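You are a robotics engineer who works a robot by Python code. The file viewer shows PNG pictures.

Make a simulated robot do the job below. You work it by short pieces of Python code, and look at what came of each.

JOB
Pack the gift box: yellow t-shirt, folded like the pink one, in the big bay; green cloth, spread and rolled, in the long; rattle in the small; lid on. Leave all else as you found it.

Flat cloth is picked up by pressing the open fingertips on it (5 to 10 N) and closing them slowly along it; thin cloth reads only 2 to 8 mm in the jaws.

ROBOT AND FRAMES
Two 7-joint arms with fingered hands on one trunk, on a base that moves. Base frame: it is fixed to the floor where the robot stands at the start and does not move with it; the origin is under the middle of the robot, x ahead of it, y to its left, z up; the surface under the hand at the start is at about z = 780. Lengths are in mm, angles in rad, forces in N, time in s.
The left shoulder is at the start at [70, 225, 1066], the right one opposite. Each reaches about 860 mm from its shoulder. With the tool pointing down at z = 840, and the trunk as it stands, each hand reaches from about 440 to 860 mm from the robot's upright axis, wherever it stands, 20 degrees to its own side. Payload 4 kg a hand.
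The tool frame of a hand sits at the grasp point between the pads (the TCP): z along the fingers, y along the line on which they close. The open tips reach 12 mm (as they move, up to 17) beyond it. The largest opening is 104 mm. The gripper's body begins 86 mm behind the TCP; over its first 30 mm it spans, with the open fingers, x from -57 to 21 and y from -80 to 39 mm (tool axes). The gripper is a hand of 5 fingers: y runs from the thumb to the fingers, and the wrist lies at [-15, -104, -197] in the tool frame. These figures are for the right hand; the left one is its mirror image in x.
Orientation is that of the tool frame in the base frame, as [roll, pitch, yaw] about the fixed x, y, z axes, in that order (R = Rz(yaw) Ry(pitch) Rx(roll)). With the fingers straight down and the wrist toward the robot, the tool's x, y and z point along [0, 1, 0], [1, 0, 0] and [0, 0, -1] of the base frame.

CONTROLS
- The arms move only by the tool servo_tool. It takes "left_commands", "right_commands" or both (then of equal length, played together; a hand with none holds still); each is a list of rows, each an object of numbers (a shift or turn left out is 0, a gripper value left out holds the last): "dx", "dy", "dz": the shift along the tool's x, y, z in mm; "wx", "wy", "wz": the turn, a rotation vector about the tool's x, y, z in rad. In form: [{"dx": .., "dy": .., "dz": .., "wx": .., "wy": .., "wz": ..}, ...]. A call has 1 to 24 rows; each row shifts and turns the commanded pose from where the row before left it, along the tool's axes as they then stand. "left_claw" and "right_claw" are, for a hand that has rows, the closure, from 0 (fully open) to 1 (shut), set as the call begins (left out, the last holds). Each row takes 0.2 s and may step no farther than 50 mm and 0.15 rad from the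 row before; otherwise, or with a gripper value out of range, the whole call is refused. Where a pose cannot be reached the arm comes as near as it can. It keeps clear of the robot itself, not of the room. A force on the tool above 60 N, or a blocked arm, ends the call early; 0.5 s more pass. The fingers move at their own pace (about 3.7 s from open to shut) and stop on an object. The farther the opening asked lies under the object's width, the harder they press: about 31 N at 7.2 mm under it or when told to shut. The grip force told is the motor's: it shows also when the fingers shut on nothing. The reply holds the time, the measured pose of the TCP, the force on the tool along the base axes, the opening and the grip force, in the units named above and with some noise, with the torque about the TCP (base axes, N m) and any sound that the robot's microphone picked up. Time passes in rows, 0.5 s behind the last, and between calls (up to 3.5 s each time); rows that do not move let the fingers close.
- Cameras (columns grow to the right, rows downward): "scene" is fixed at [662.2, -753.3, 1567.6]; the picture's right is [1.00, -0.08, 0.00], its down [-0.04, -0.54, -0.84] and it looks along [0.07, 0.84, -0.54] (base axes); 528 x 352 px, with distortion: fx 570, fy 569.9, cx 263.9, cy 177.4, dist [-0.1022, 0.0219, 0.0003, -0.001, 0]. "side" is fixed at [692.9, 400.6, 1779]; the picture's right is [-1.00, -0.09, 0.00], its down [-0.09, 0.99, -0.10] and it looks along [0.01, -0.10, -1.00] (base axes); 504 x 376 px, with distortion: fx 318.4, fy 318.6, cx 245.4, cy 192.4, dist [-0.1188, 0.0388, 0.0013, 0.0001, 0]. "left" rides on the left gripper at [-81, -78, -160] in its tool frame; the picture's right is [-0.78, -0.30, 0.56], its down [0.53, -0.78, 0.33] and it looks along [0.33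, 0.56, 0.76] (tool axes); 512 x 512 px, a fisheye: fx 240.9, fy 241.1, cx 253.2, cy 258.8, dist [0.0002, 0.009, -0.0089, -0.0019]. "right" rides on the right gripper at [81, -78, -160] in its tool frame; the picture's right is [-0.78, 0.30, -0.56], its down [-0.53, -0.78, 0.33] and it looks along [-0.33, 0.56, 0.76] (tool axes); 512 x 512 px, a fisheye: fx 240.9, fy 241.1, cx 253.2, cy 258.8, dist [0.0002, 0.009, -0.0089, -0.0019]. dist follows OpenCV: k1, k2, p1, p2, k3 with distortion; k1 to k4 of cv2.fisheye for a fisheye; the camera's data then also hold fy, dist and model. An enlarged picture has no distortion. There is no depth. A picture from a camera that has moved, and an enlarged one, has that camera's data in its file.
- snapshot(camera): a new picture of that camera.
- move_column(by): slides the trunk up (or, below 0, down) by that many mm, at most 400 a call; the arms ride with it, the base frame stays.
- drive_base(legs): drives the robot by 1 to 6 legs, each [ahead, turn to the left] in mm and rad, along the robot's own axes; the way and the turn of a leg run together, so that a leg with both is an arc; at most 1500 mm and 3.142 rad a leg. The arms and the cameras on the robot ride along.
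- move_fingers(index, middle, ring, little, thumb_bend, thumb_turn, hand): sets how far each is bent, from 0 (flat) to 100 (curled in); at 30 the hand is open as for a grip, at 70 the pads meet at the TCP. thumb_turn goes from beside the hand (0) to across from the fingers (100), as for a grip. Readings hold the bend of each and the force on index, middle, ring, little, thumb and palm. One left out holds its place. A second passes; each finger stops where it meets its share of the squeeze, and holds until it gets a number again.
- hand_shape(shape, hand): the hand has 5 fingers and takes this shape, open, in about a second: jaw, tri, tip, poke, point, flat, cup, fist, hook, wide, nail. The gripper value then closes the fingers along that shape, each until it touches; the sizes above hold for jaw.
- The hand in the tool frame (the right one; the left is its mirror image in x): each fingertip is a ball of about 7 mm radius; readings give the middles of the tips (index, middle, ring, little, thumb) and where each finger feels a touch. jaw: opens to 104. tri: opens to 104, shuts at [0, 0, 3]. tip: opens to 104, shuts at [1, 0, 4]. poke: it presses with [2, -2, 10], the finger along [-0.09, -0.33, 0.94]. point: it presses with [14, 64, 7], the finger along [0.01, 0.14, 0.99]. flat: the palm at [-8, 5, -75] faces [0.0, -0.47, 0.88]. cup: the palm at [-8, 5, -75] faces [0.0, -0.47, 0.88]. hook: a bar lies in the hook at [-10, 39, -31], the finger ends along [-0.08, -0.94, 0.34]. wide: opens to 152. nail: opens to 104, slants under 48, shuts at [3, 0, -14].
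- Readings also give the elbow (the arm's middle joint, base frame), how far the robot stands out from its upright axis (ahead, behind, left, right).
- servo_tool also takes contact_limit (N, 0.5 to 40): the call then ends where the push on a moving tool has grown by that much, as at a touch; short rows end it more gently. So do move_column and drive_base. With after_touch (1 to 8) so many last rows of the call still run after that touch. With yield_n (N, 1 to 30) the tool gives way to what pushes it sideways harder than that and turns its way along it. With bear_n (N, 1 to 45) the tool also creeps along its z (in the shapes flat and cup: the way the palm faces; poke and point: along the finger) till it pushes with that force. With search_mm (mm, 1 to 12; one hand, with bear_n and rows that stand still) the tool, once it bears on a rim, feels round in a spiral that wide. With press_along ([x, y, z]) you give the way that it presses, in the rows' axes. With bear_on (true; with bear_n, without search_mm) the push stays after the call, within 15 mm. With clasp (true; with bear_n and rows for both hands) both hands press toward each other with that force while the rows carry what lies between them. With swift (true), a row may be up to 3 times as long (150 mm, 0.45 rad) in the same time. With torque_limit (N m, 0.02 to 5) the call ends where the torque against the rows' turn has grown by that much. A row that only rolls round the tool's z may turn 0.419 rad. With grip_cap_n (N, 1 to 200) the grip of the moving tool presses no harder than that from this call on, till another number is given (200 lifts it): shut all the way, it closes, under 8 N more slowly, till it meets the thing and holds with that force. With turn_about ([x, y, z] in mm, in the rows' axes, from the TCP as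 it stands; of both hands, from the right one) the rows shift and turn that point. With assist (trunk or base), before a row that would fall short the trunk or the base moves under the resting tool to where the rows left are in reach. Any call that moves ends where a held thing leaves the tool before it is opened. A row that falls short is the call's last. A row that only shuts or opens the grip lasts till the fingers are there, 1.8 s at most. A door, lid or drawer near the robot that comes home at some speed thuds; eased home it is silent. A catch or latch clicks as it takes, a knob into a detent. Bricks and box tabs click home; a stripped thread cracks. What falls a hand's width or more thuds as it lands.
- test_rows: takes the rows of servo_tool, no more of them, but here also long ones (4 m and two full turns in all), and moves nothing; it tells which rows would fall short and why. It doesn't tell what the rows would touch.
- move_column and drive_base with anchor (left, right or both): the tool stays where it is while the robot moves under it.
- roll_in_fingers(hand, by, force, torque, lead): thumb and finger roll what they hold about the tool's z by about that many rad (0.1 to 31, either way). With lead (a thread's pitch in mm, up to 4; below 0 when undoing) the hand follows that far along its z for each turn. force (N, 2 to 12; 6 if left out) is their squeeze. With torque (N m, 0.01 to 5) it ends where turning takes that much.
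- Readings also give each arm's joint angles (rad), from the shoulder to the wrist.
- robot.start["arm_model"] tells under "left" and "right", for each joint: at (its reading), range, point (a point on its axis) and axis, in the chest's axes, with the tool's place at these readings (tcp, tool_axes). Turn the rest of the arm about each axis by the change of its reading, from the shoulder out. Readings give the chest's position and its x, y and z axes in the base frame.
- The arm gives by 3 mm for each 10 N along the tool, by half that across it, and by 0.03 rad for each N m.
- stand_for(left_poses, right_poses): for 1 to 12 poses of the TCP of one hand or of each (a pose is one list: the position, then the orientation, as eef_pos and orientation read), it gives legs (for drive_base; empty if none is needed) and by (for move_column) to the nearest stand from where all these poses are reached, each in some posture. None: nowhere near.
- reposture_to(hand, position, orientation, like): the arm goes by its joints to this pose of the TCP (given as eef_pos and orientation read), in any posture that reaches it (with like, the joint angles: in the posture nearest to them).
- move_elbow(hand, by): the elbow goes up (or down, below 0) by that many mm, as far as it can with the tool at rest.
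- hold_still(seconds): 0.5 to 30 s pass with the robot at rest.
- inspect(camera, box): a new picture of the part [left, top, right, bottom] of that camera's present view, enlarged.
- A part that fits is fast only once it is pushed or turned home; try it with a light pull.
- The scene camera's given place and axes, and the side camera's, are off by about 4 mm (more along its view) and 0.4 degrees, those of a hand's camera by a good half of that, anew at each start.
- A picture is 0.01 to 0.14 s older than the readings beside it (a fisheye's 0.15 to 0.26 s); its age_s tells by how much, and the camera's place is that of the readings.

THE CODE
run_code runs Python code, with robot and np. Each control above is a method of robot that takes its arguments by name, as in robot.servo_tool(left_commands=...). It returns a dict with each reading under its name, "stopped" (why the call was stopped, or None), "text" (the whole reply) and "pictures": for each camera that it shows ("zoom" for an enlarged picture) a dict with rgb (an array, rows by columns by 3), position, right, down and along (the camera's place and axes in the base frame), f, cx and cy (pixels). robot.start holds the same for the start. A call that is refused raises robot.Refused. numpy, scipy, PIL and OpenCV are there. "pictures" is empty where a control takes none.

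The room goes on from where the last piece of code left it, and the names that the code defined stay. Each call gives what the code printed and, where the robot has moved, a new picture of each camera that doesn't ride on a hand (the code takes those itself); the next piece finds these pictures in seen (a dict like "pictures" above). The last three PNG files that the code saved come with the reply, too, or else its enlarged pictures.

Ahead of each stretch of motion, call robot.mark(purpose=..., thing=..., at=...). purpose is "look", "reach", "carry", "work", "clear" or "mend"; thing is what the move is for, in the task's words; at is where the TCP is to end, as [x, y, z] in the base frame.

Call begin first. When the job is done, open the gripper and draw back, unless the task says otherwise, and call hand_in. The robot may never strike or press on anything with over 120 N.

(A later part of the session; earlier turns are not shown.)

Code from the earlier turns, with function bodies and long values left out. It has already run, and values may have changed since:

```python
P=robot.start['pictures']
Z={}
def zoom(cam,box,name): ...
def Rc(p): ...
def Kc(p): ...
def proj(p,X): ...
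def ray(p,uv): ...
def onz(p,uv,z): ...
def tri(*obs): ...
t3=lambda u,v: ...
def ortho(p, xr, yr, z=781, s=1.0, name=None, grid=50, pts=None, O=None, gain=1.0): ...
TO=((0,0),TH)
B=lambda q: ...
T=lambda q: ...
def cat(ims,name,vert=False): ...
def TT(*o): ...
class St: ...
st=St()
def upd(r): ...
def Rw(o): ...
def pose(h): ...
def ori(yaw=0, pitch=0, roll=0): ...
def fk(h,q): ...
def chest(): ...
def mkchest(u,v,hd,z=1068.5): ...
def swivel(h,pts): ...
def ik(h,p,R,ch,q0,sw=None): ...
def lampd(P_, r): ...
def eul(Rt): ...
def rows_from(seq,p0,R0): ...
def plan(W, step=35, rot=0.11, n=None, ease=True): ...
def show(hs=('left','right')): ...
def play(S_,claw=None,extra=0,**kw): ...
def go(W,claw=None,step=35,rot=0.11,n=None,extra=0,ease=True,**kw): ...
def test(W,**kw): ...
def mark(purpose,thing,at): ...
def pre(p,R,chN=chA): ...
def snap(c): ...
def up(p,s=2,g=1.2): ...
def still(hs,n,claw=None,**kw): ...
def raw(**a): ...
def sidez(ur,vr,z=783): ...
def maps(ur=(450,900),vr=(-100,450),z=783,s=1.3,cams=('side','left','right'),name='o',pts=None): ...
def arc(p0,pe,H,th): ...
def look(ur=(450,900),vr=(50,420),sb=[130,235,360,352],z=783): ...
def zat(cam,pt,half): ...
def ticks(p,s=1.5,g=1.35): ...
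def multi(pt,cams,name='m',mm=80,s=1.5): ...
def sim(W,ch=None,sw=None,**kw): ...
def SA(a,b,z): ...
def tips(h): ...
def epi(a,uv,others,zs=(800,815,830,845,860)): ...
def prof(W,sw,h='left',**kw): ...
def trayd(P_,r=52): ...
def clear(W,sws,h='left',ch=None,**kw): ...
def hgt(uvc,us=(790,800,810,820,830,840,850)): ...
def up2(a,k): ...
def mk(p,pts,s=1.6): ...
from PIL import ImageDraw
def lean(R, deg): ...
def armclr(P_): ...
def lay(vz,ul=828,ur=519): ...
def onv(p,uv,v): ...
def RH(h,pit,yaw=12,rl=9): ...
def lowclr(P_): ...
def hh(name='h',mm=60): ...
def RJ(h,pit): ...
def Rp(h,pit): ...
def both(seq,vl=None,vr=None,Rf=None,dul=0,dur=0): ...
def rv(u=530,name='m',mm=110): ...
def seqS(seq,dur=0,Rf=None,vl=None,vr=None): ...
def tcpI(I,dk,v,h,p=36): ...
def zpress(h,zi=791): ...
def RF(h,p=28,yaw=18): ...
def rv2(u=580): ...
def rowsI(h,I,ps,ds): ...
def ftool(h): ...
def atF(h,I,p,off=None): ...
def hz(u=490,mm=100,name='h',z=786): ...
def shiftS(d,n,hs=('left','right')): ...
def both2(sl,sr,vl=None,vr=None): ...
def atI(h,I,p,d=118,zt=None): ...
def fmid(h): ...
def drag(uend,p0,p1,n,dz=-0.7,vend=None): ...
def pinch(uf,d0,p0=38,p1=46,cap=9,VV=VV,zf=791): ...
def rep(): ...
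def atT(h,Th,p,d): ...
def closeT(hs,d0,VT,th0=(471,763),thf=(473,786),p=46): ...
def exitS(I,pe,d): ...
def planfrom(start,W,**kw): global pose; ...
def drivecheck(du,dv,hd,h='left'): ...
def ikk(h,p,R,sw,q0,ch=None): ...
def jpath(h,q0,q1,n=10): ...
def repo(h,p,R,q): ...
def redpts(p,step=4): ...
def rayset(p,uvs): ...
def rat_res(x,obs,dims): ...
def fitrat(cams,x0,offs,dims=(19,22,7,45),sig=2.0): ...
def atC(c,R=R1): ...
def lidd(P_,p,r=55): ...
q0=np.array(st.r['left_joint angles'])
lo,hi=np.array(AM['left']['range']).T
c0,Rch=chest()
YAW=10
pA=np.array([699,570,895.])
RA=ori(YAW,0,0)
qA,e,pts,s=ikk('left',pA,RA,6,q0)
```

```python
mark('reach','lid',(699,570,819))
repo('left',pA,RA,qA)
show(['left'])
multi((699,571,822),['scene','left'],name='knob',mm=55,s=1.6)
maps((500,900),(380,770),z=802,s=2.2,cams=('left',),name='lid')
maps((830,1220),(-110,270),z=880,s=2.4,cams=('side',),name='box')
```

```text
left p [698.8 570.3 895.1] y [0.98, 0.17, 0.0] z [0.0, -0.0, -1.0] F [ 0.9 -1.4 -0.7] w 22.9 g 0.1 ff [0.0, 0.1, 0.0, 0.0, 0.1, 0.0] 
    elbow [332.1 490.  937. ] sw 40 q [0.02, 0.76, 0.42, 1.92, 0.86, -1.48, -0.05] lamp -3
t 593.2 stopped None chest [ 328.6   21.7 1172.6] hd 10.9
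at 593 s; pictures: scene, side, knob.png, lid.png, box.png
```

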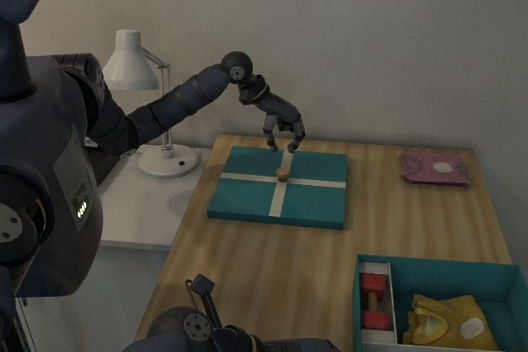

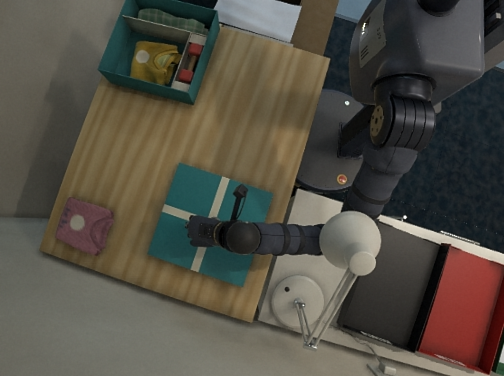

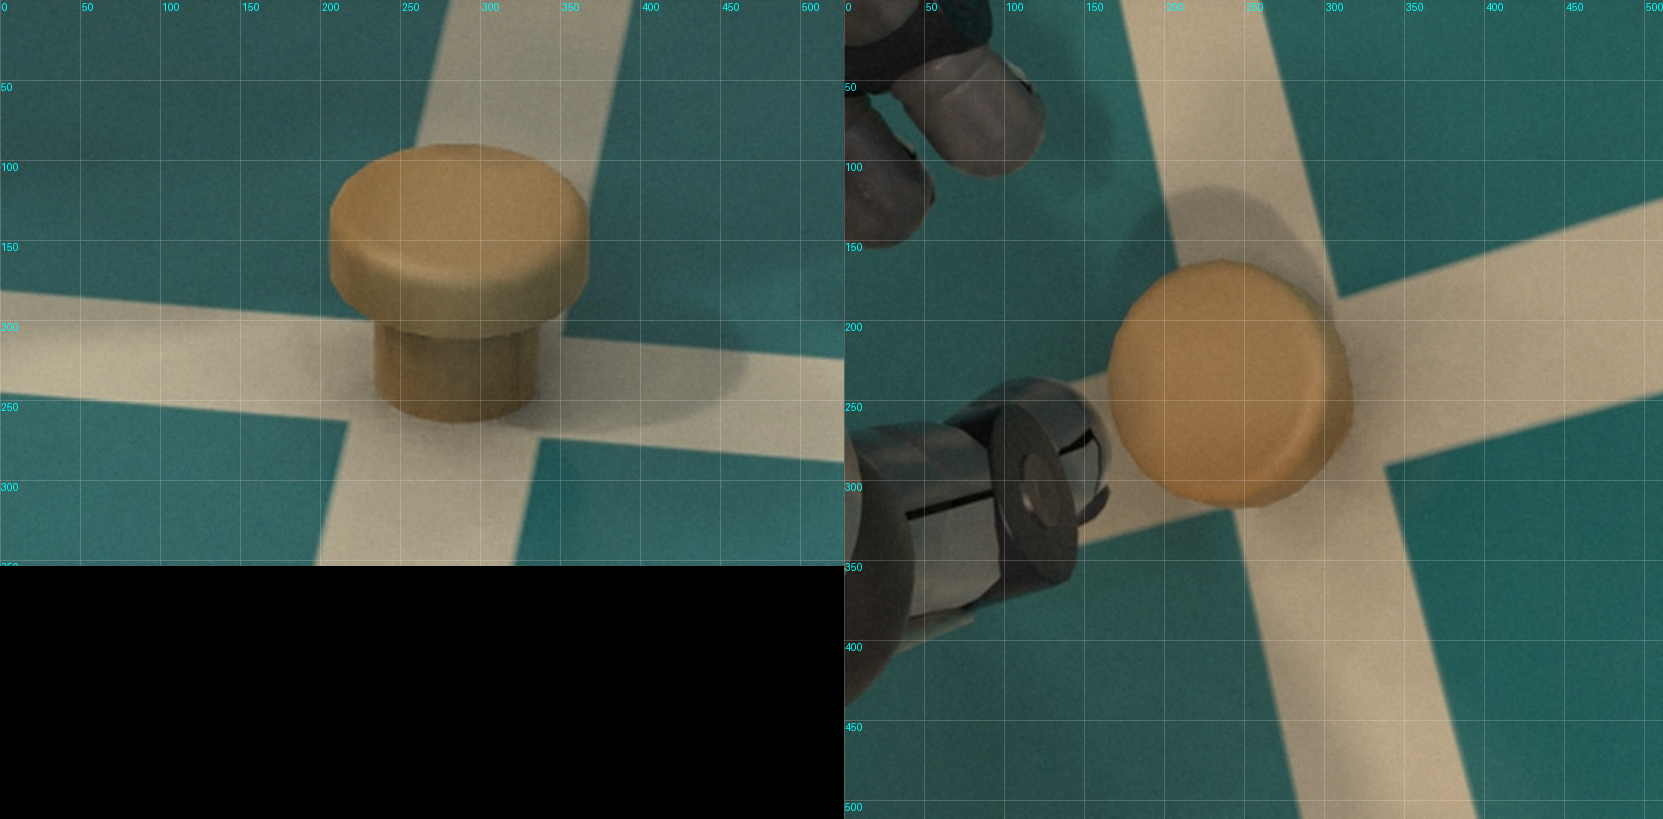

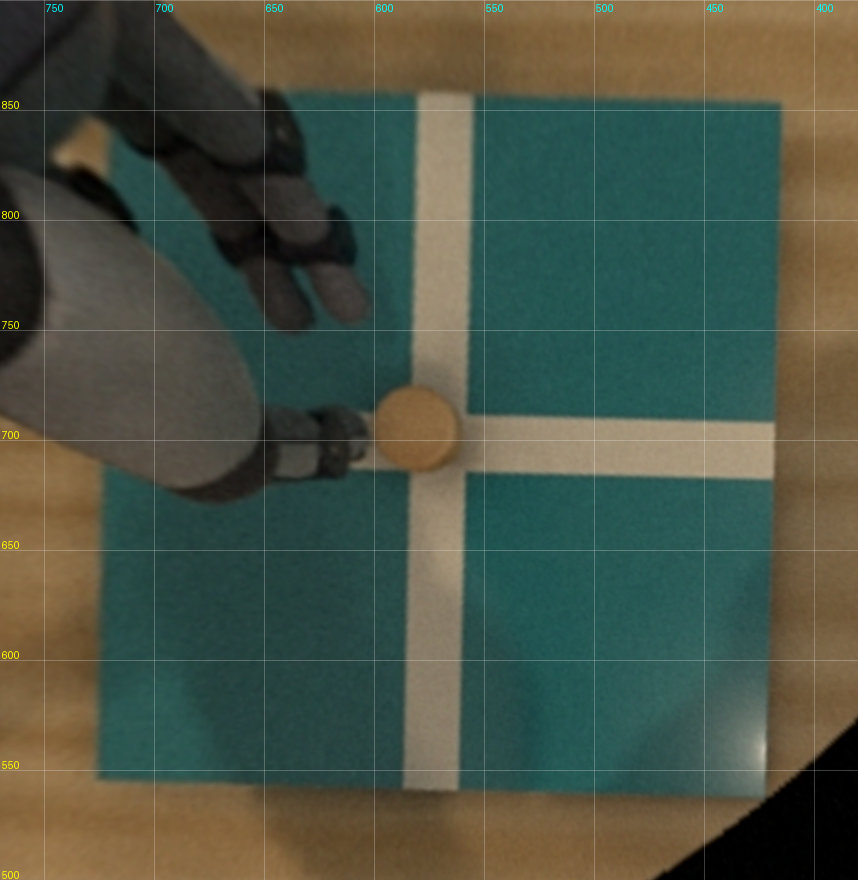

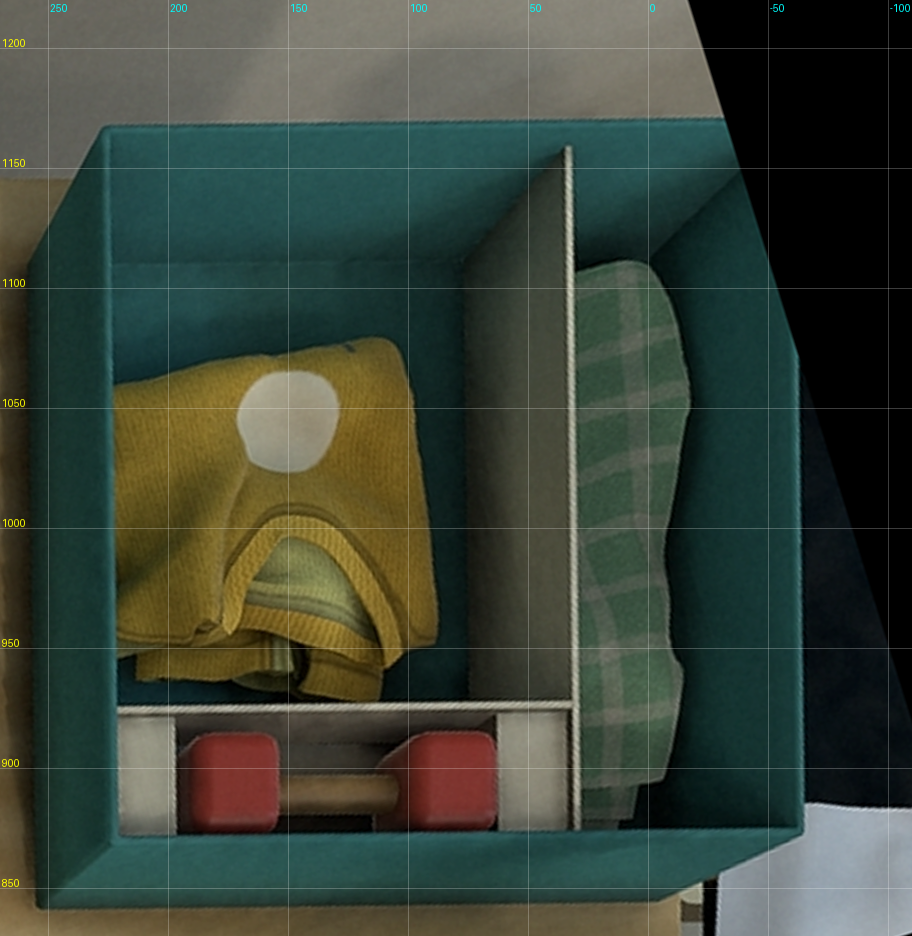

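```python
multi((360,450,1040),['scene','side'],name='lamp',mm=220,s=1.7)
q1=np.array(st.r['left_joint angles'])
for sw in (40,30,20,10,5):
    q,e,pts,s=ikk('left',pA,RA,sw,q1);print(sw,pts[3].round(0),round(lampd(np.vstack([pts[[1,3,5]],pA]),55)),round(trayd(pts[[1,3,5]])),q.round(2))
```

```text
40 [333. 492. 940.] -5 128 [ 0.   0.8  0.4  1.9  0.9 -1.5 -0. ]
30 [359. 467. 915.] 15 122 [ 0.1  0.7  0.5  1.9  0.8 -1.6 -0.1]
20 [388. 440. 897.] 34 94 [ 0.2  0.5  0.5  1.9  0.7 -1.7 -0.2]
10 [420. 412. 886.] 51 67 [ 0.3  0.4  0.6  1.9  0.6 -1.8 -0.4]
5 [437. 399. 883.] 58 57 [ 0.3  0.3  0.6  1.9  0.5 -1.8 -0.4]
at 593 s; pictures: lamp.png
```

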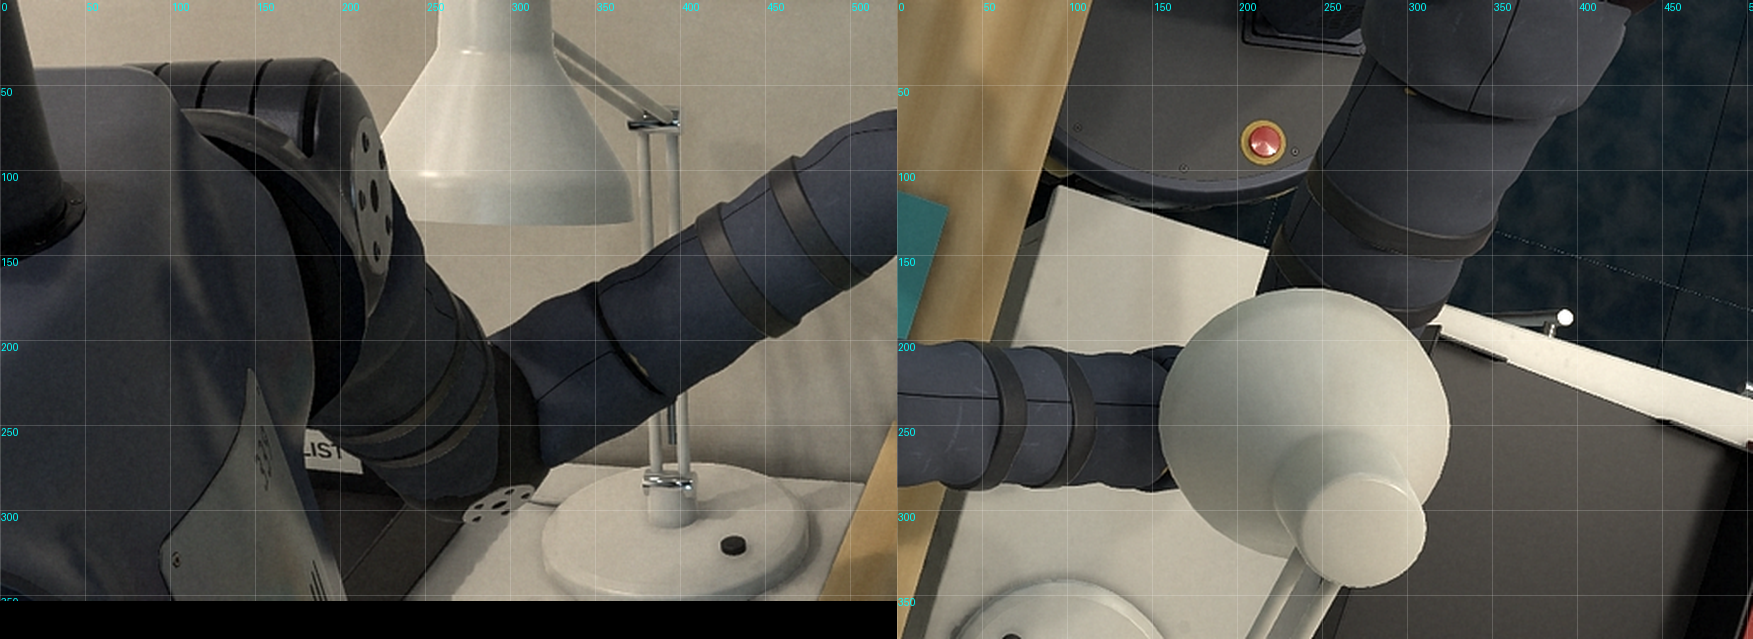

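```python
mark('reach','lid',(699,570,819))
r=upd(robot.move_elbow(hand='left',by=-50))
print(r['stopped']);show(['left'])
# knob centre by the hand camera: ribbon crossing and cap
p=Z['left']
```

```text
None
left p [699.1 570.2 895.2] y [0.98, 0.17, 0.0] z [0.0, -0.0, -1.0] F [ 1.4 -0.3  0.2] w 22.9 g 0.0 ff [0.0, 0.0, 0.0, 0.0, 0.0, 0.1] 
    elbow [395.9 429.9 892. ] sw 17 q [0.2, 0.48, 0.55, 1.92, 0.64, -1.7, -0.29] lamp 40
t 594.3 stopped None chest [ 328.6   21.7 1173.1] hd 10.9
at 594 s; pictures: scene, side
```

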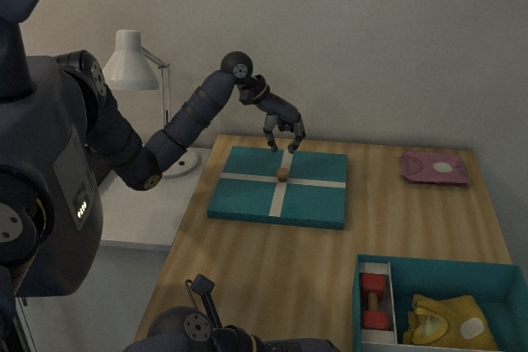

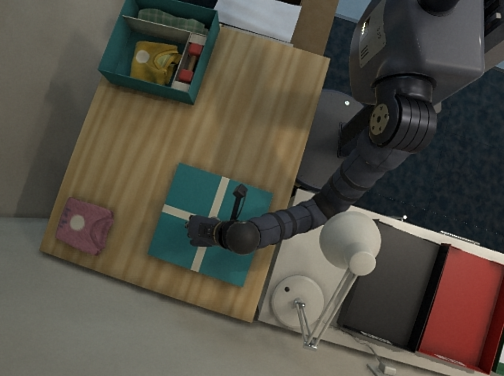

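```python
z=zat('scene',(848,420,795),18)
I1=ticks(z,1.6)
pl=zat('left',(699,571,806),60)
I2=ortho(pl,(660,740),(530,610),z=806,s=8,O=TO,gain=1.3,grid=10)
cat([I1,I2],'k')
for zz in (781.5,801.5,806.5):print(zz,proj(z,B((848,420,zz))))
```

```text
781.5 [[270.9 248.6]]
801.5 [[280.4 144.5]]
806.5 [[282.8 118.2]]
at 594 s; pictures: k.png
```

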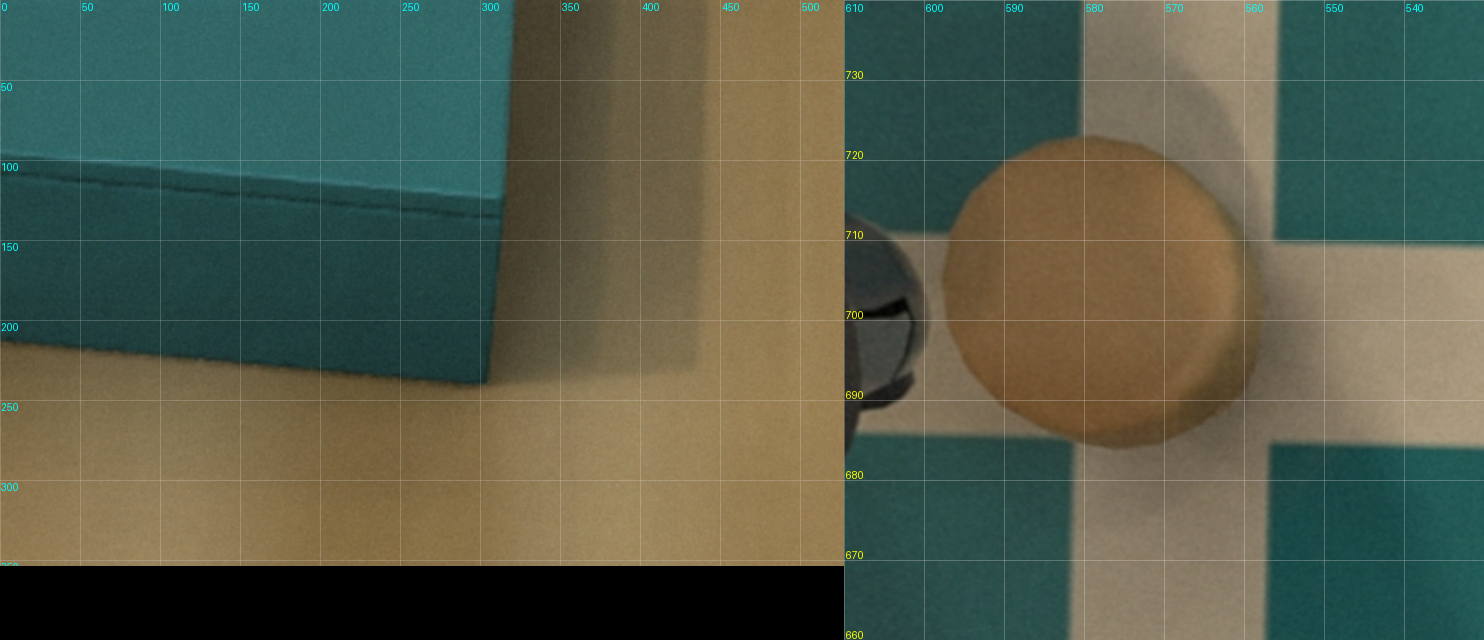

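```python
RG=ori(YAW,2.5,0);pG=np.array([697,569.5,817.5])
mark('reach','lid',pG)
go({'left':[((697.5,569.6,868),RG),(pG,RG)]},claw={'left':0.47},n=10,grip_cap_n=20)
show(['left']);print(tips('left').round(1))
multi((699,570,818),['scene','left'],name='knob',mm=55,s=1.6)
```

```text
| left joints allow a turn about the tool's z of: [3.142, -4.189]
left p [697.1 569.7 817.3] y [0.98, 0.17, 0.04] z [0.04, 0.01, -1.0] F [-0.2  0.6  1.5] w 54.1 g 0.1 ff [0.0, 0.0, 0.0, 0.0, 0.1, 0.0] 
    elbow [364.6 393.8 870. ] sw 18 q [0.06, 0.38, 0.56, 1.85, 0.61, -1.46, -0.4] lamp 63
t 596.6 stopped None chest [ 328.7   21.7 1173.1] hd 10.9
[[732.5 567.  814.3]
 [729.9 584.8 815.5]
 [684.1 592.1 871.8]
 [680.4 603.3 879.2]
 [662.9 563.8 813.3]]
at 597 s; pictures: scene, side, knob.png
```

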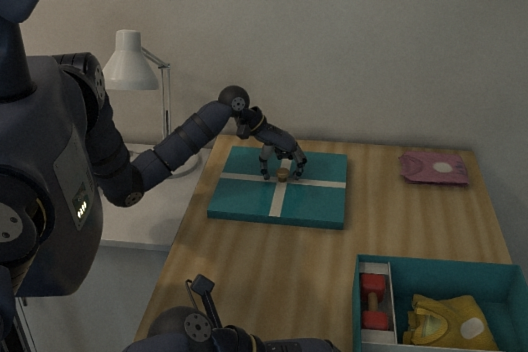

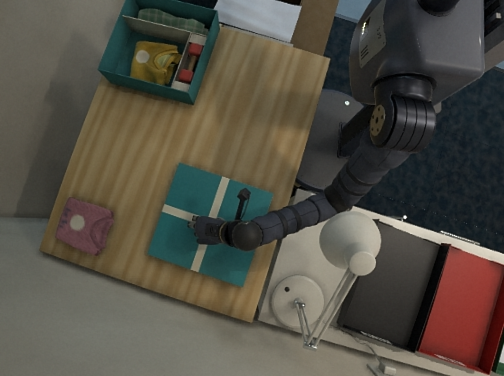

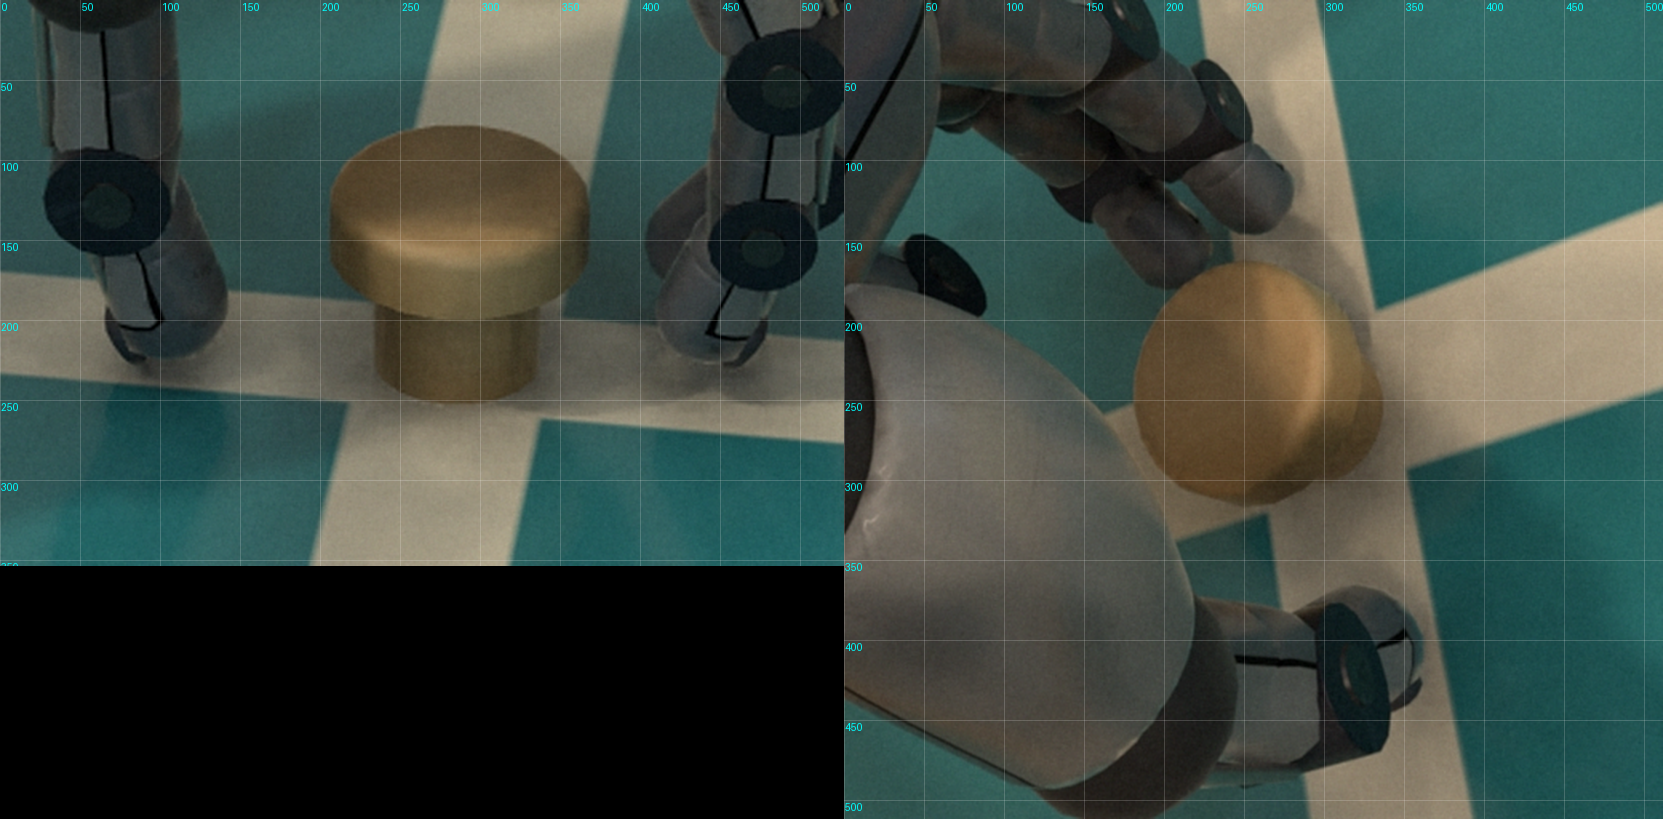

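```python
still(['left'],8,claw={'left':1.0},grip_cap_n=20)
show(['left']);print(tips('left').round(1));print(st.r.get('left_finger touches') or [k for k in st.r if k.startswith('left')])
multi((699,570,818),['scene','left'],name='knob',mm=55,s=1.6)
maps((500,900),(380,770),z=804,s=2.2,cams=('side','left',),name='lid')
```

```text
left p [697.1 569.7 817. ] y [0.98, 0.17, 0.04] z [0.04, 0.01, -1.0] F [-0.2  0.6  1.6] w 19.4 g 19.5 ff [9.2, 7.8, 0.0, 0.1, 22.5, 0.1] 
    elbow [364.6 393.8 870. ] sw 18 q [0.06, 0.38, 0.56, 1.85, 0.61, -1.46, -0.4] lamp 63
t 599.8 stopped None chest [ 328.8   21.9 1173.1] hd 10.9
[[715.5 564.5 813.8]
 [709.6 582.  814.8]
 [685.4 592.4 882.2]
 [682.3 604.3 888.3]
 [681.9 566.7 814.4]]
['left_eef_pos', 'left_orientation', 'left_ft_force', 'left_wrist_torque', 'left_gripper_width', 'left_grip_force', 'left_shape', 'left_bend', 'left_finger forces', 'left_fingertips', 'left_joint angles', 'left_elbow', "left joints allow a turn about the tool's z of", 'left_mean force', 'left_touch']
at 600 s; pictures: scene, side, knob.png, lid.png
```

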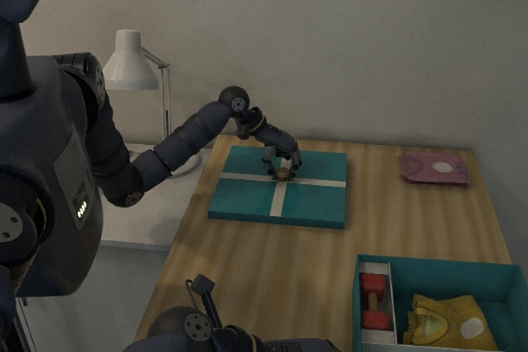

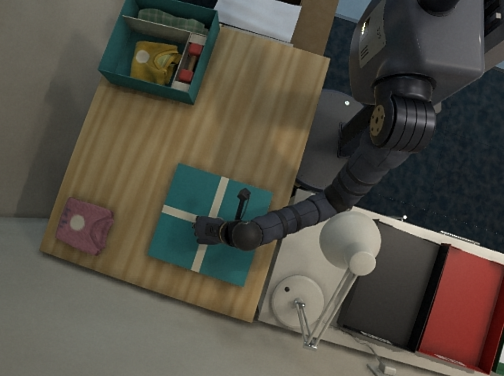

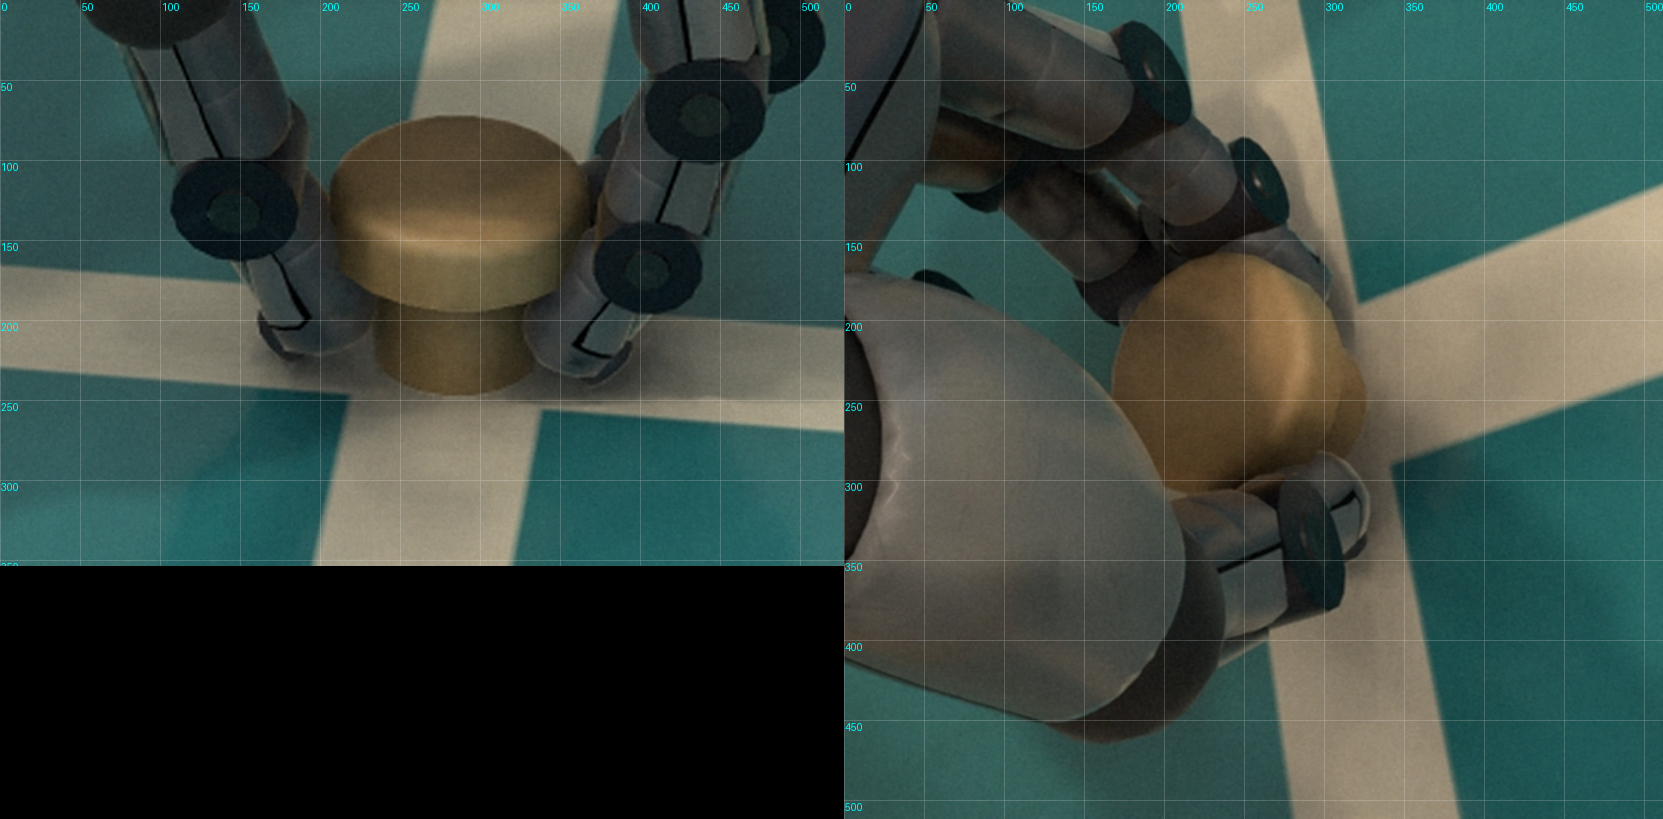

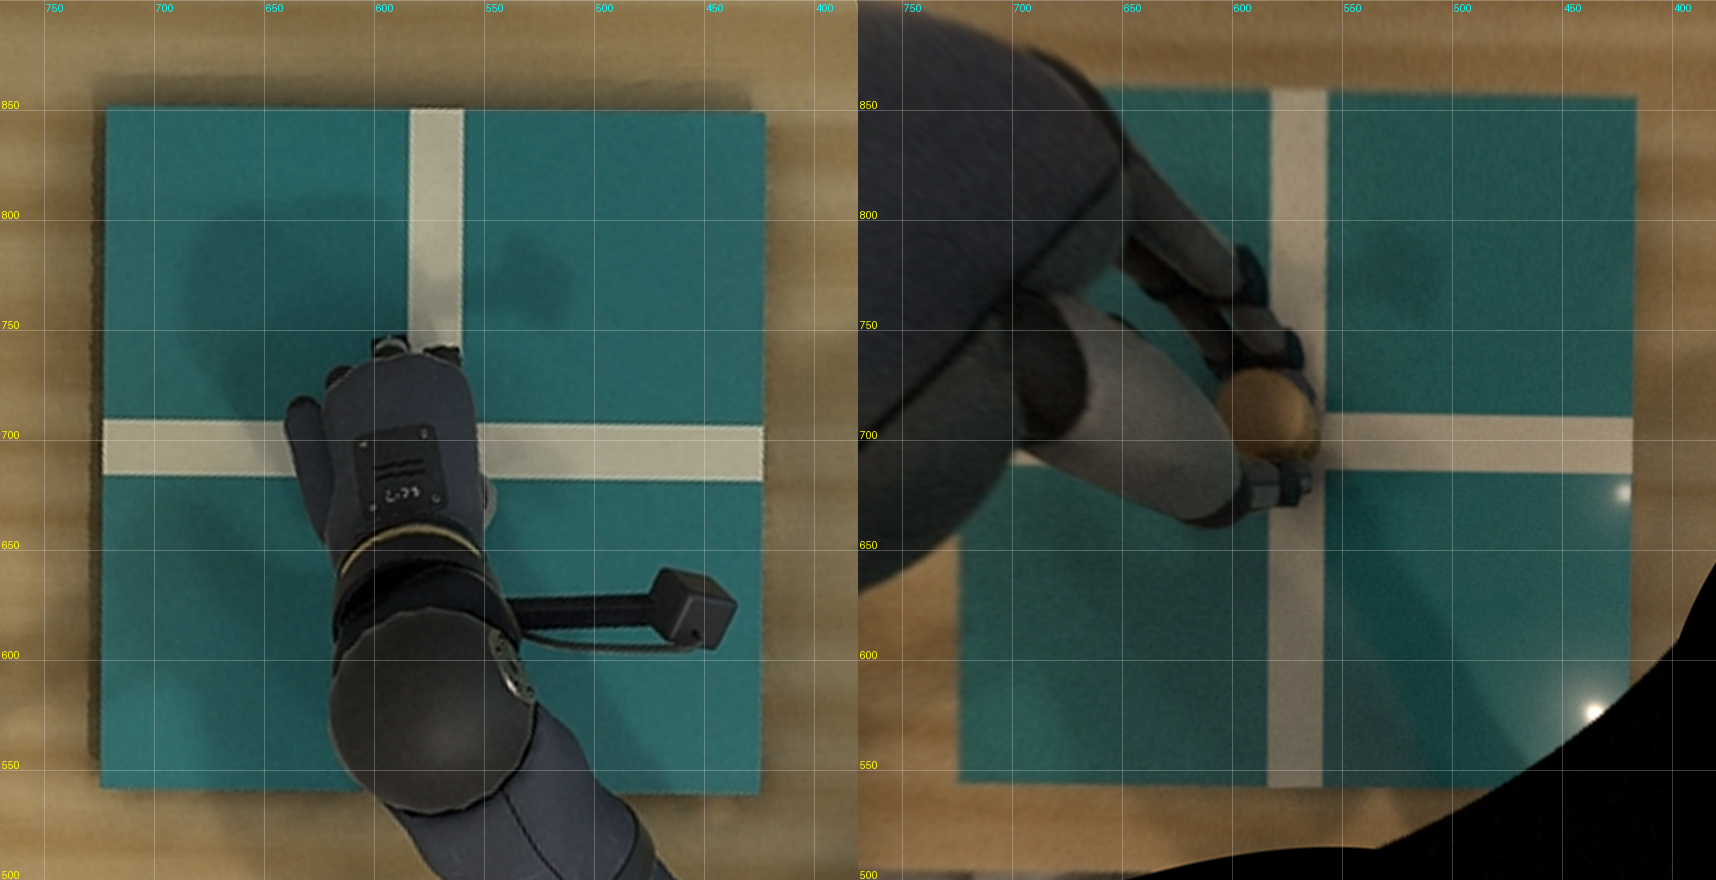

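```python
REFL=snap('left');REFP=pose('left')
print(st.r['left_touch'],st.r['left_mean force'])
RB=ori(YAW+1.2,2.5,0)
W={'left':[((708,562,848),RG),((795,480,905),RG),((912,325,940),RB),((1008,125,940),RB),((1023,78,928),RB)]}
clear(W,[10,18,26,34],step=30)
S_=plan(W,step=30)
for p,R in S_['left']:print(p.round(0),end=' ')
test(W,step=30);
```

```text
[[-7.6, 17.9, -3.7], [7.0, 11.4, 2.9], None, None, [-2.1, -14.2, -1.4]] [-0.03, 0.6, 1.53]
sw,lamp,low,-err [(10, 65.0, 52.0, -0.0), (18, 49.0, 65.0, -0.0), (26, 31.0, 81.0, -0.0), (34, 12.0, 94.0, -0.0)] q [1.1, -0.21, -0.77, 0.96, 0.15, -1.4, 0.76]
[703. 566. 836.] [710. 560. 851.] [722. 551. 864.] [737. 538. 876.] [754. 521. 886.] [773. 503. 896.] [792. 483. 904.] [809. 464. 911.] [827. 444. 918.] [845. 422. 925.] [862. 399. 931.] [879. 375. 936.] [896. 351. 939.] [911. 326. 940.] [926. 302. 940.] [939. 277. 940.] [952. 252. 940.] [965. 227. 940.] [976. 202. 940.] [987. 179. 940.] [996. 156. 940.] [1004.  134.  940.] [1012.  114.  939.] [1018.   95.  934.] [1023.   78.  928.] 25 rows: every row is in reach
left fingertips at the last pose, as now bent (base frame): [[1033.0, -143.0, 928.0], [1030.0, -125.0, 928.0], [1008.0, -110.0, 995.0], [1007.0, -98.0, 1001.0], [1000.0, -135.0, 928.0]]
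at 600 s; pictures: scene, side
```

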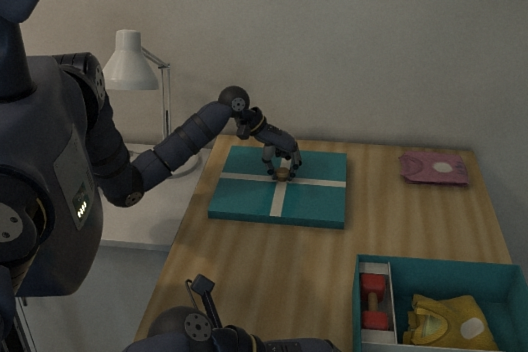

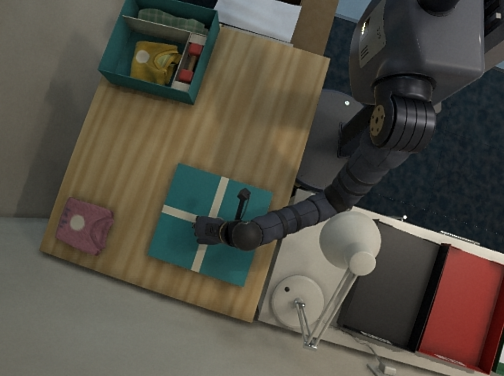

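```python
mark('carry','lid',(1023,78,896))
W={'left':[((706,563,848),RG),((795,480,912),RG),((912,325,950),RB),((1005,130,948),RB),((1023,78,930),RB)]}
go(W,n=24)
show(['left']);print(st.r['left_touch'])
maps((830,1220),(-110,270),z=917,s=1.6,cams=('side','left','right'),name='box')
multi((900,100,890),['scene','right'],name='m',mm=200,s=1.7)
```

```text
| left joints allow a turn about the tool's z of: [1.396, -0.524]
left p [1022.3   77.7  932.3] y [0.98, 0.19, 0.05] z [0.05, 0.01, -1.0] F [ 0.8  1.4 -1.1] w 19.5 g 19.8 ff [10.2, 8.9, 0.0, 0.1, 23.9, 0.0] 
    elbow [ 666.3  256.9 1060. ] sw 50 q [1.19, -0.12, -1.0, 0.97, 0.36, -1.37, 0.89] lamp 139
t 605.1 stopped None chest [ 329.    21.3 1173.3] hd 10.9
[[-7.6, 17.1, -4.8], [7.3, 10.8, 2.1], None, None, [-0.9, -14.4, -2.0]]
at 605 s; pictures: scene, side, box.png, m.png
```

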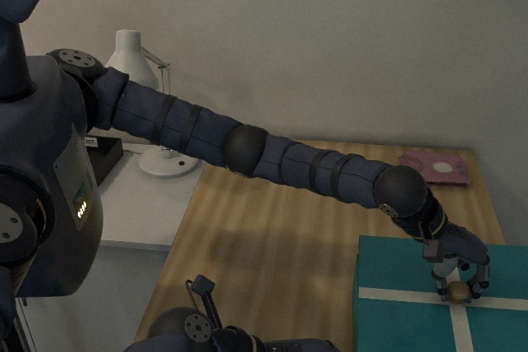

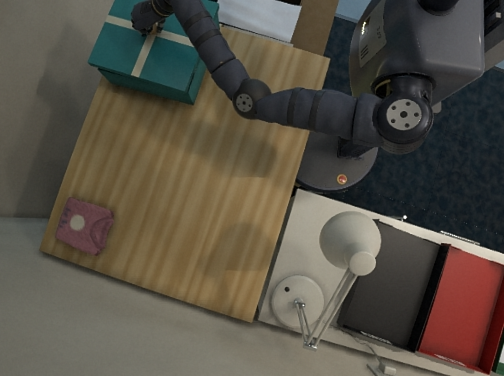

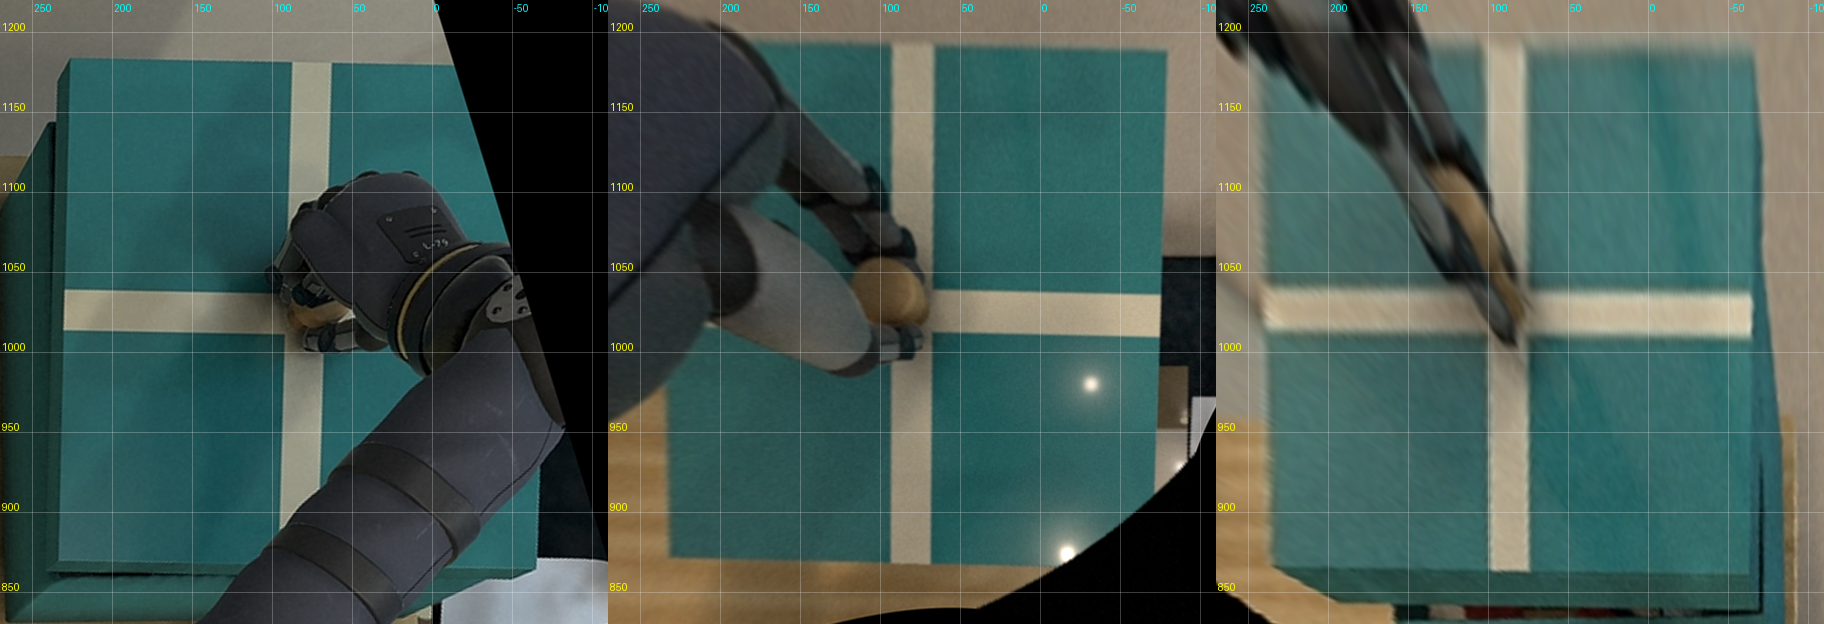

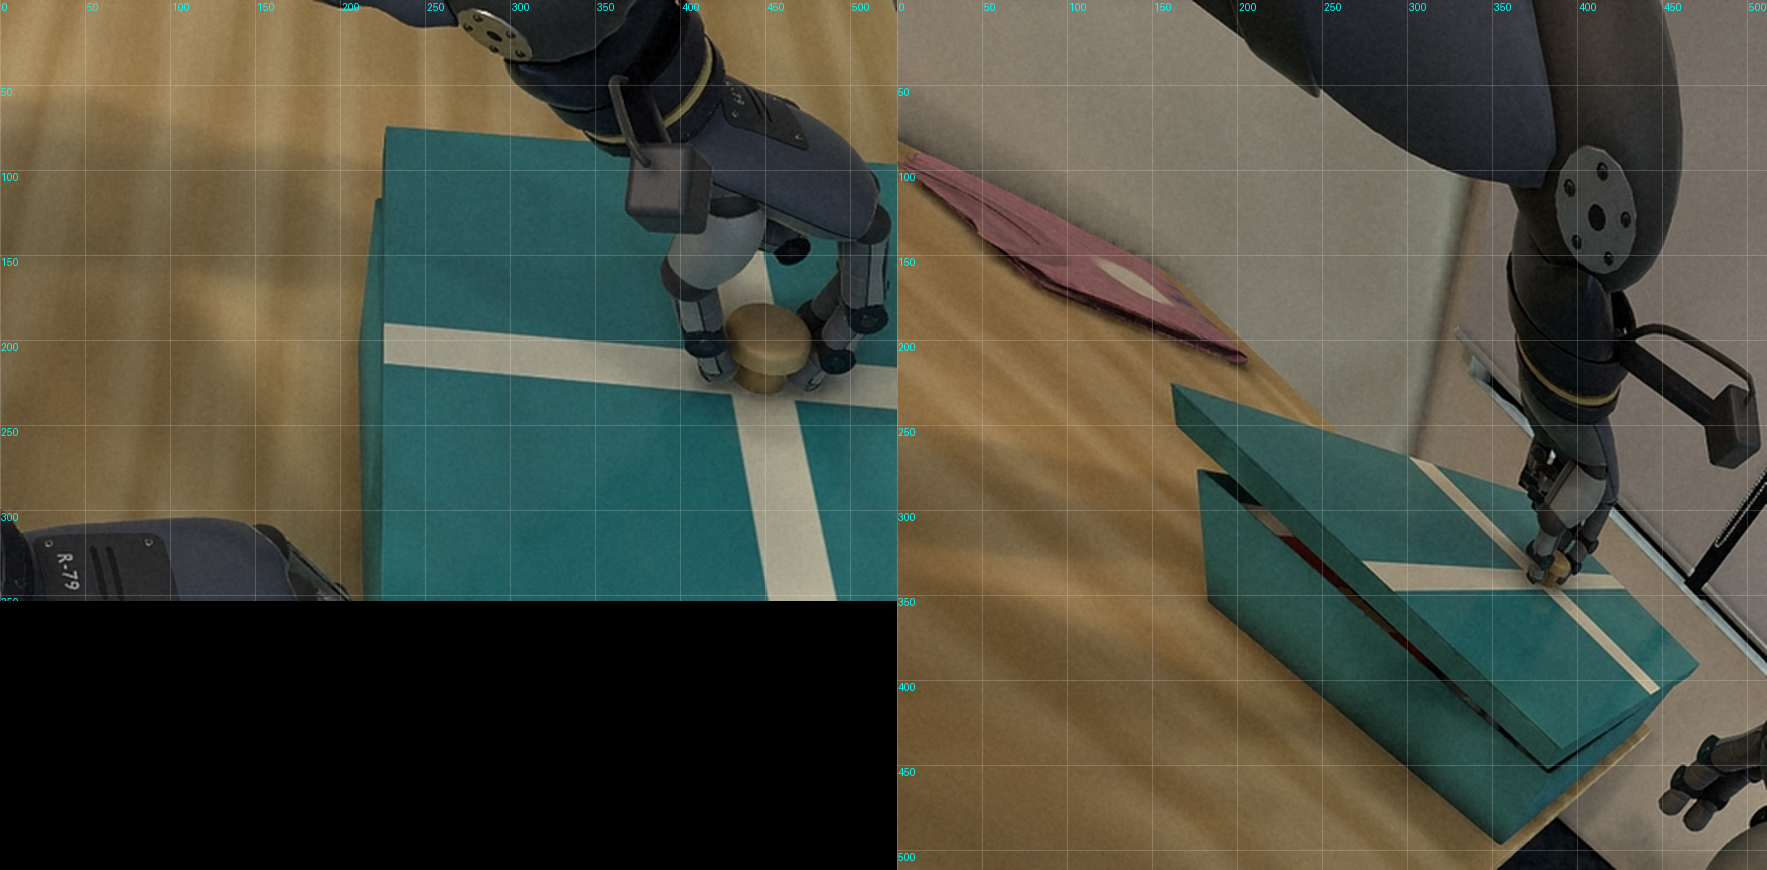

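```python
def zz(cam,pt,mm):
    p=snap(cam) if cam in('left','right') else P[cam]
    half=mm/np.linalg.norm(B(pt)-p['position'])*p['f']
    return dict(zat(cam,pt,half))
ZC={}
ZC['sNL']=zz('side',(870,228,860),70);ZC['sFL']=zz('side',(1172,228,860),70)
ZC['rNL']=zz('right',(872,226,895),55);ZC['rNR']=zz('right',(872,-68,895),40)
ZC['rFR']=zz('right',(1176,-68,895),70);ZC['cNL']=zz('scene',(875,226,895),55)
def tk(p,s=1.8,g=1.6,st_=25):
    I=up(p,s,g);d=ImageDraw.Draw(I,'RGBA');H,W=p['rgb'].shape[:2]
    for x in range(0,W,50):d.line([x*s,0,x*s,H*s],fill=(255,255,255,30));d.text((x*s+2,1),str(x),fill=(0,255,255,255))
    for y in range(50,H,50):d.line([0,y*s,W*s,y*s],fill=(255,255,255,30));d.text((1,y*s+1),str(y),fill=(0,255,255,255))
    return I
cat([tk(ZC['sNL']),tk(ZC['sFL'])],'a');cat([tk(ZC['rNL']),tk(ZC['rNR'])],'b');cat([tk(ZC['rFR']),tk(ZC['cNL'])],'c')
```

```text
at 605 s; pictures: a.png, b.png, c.png
```

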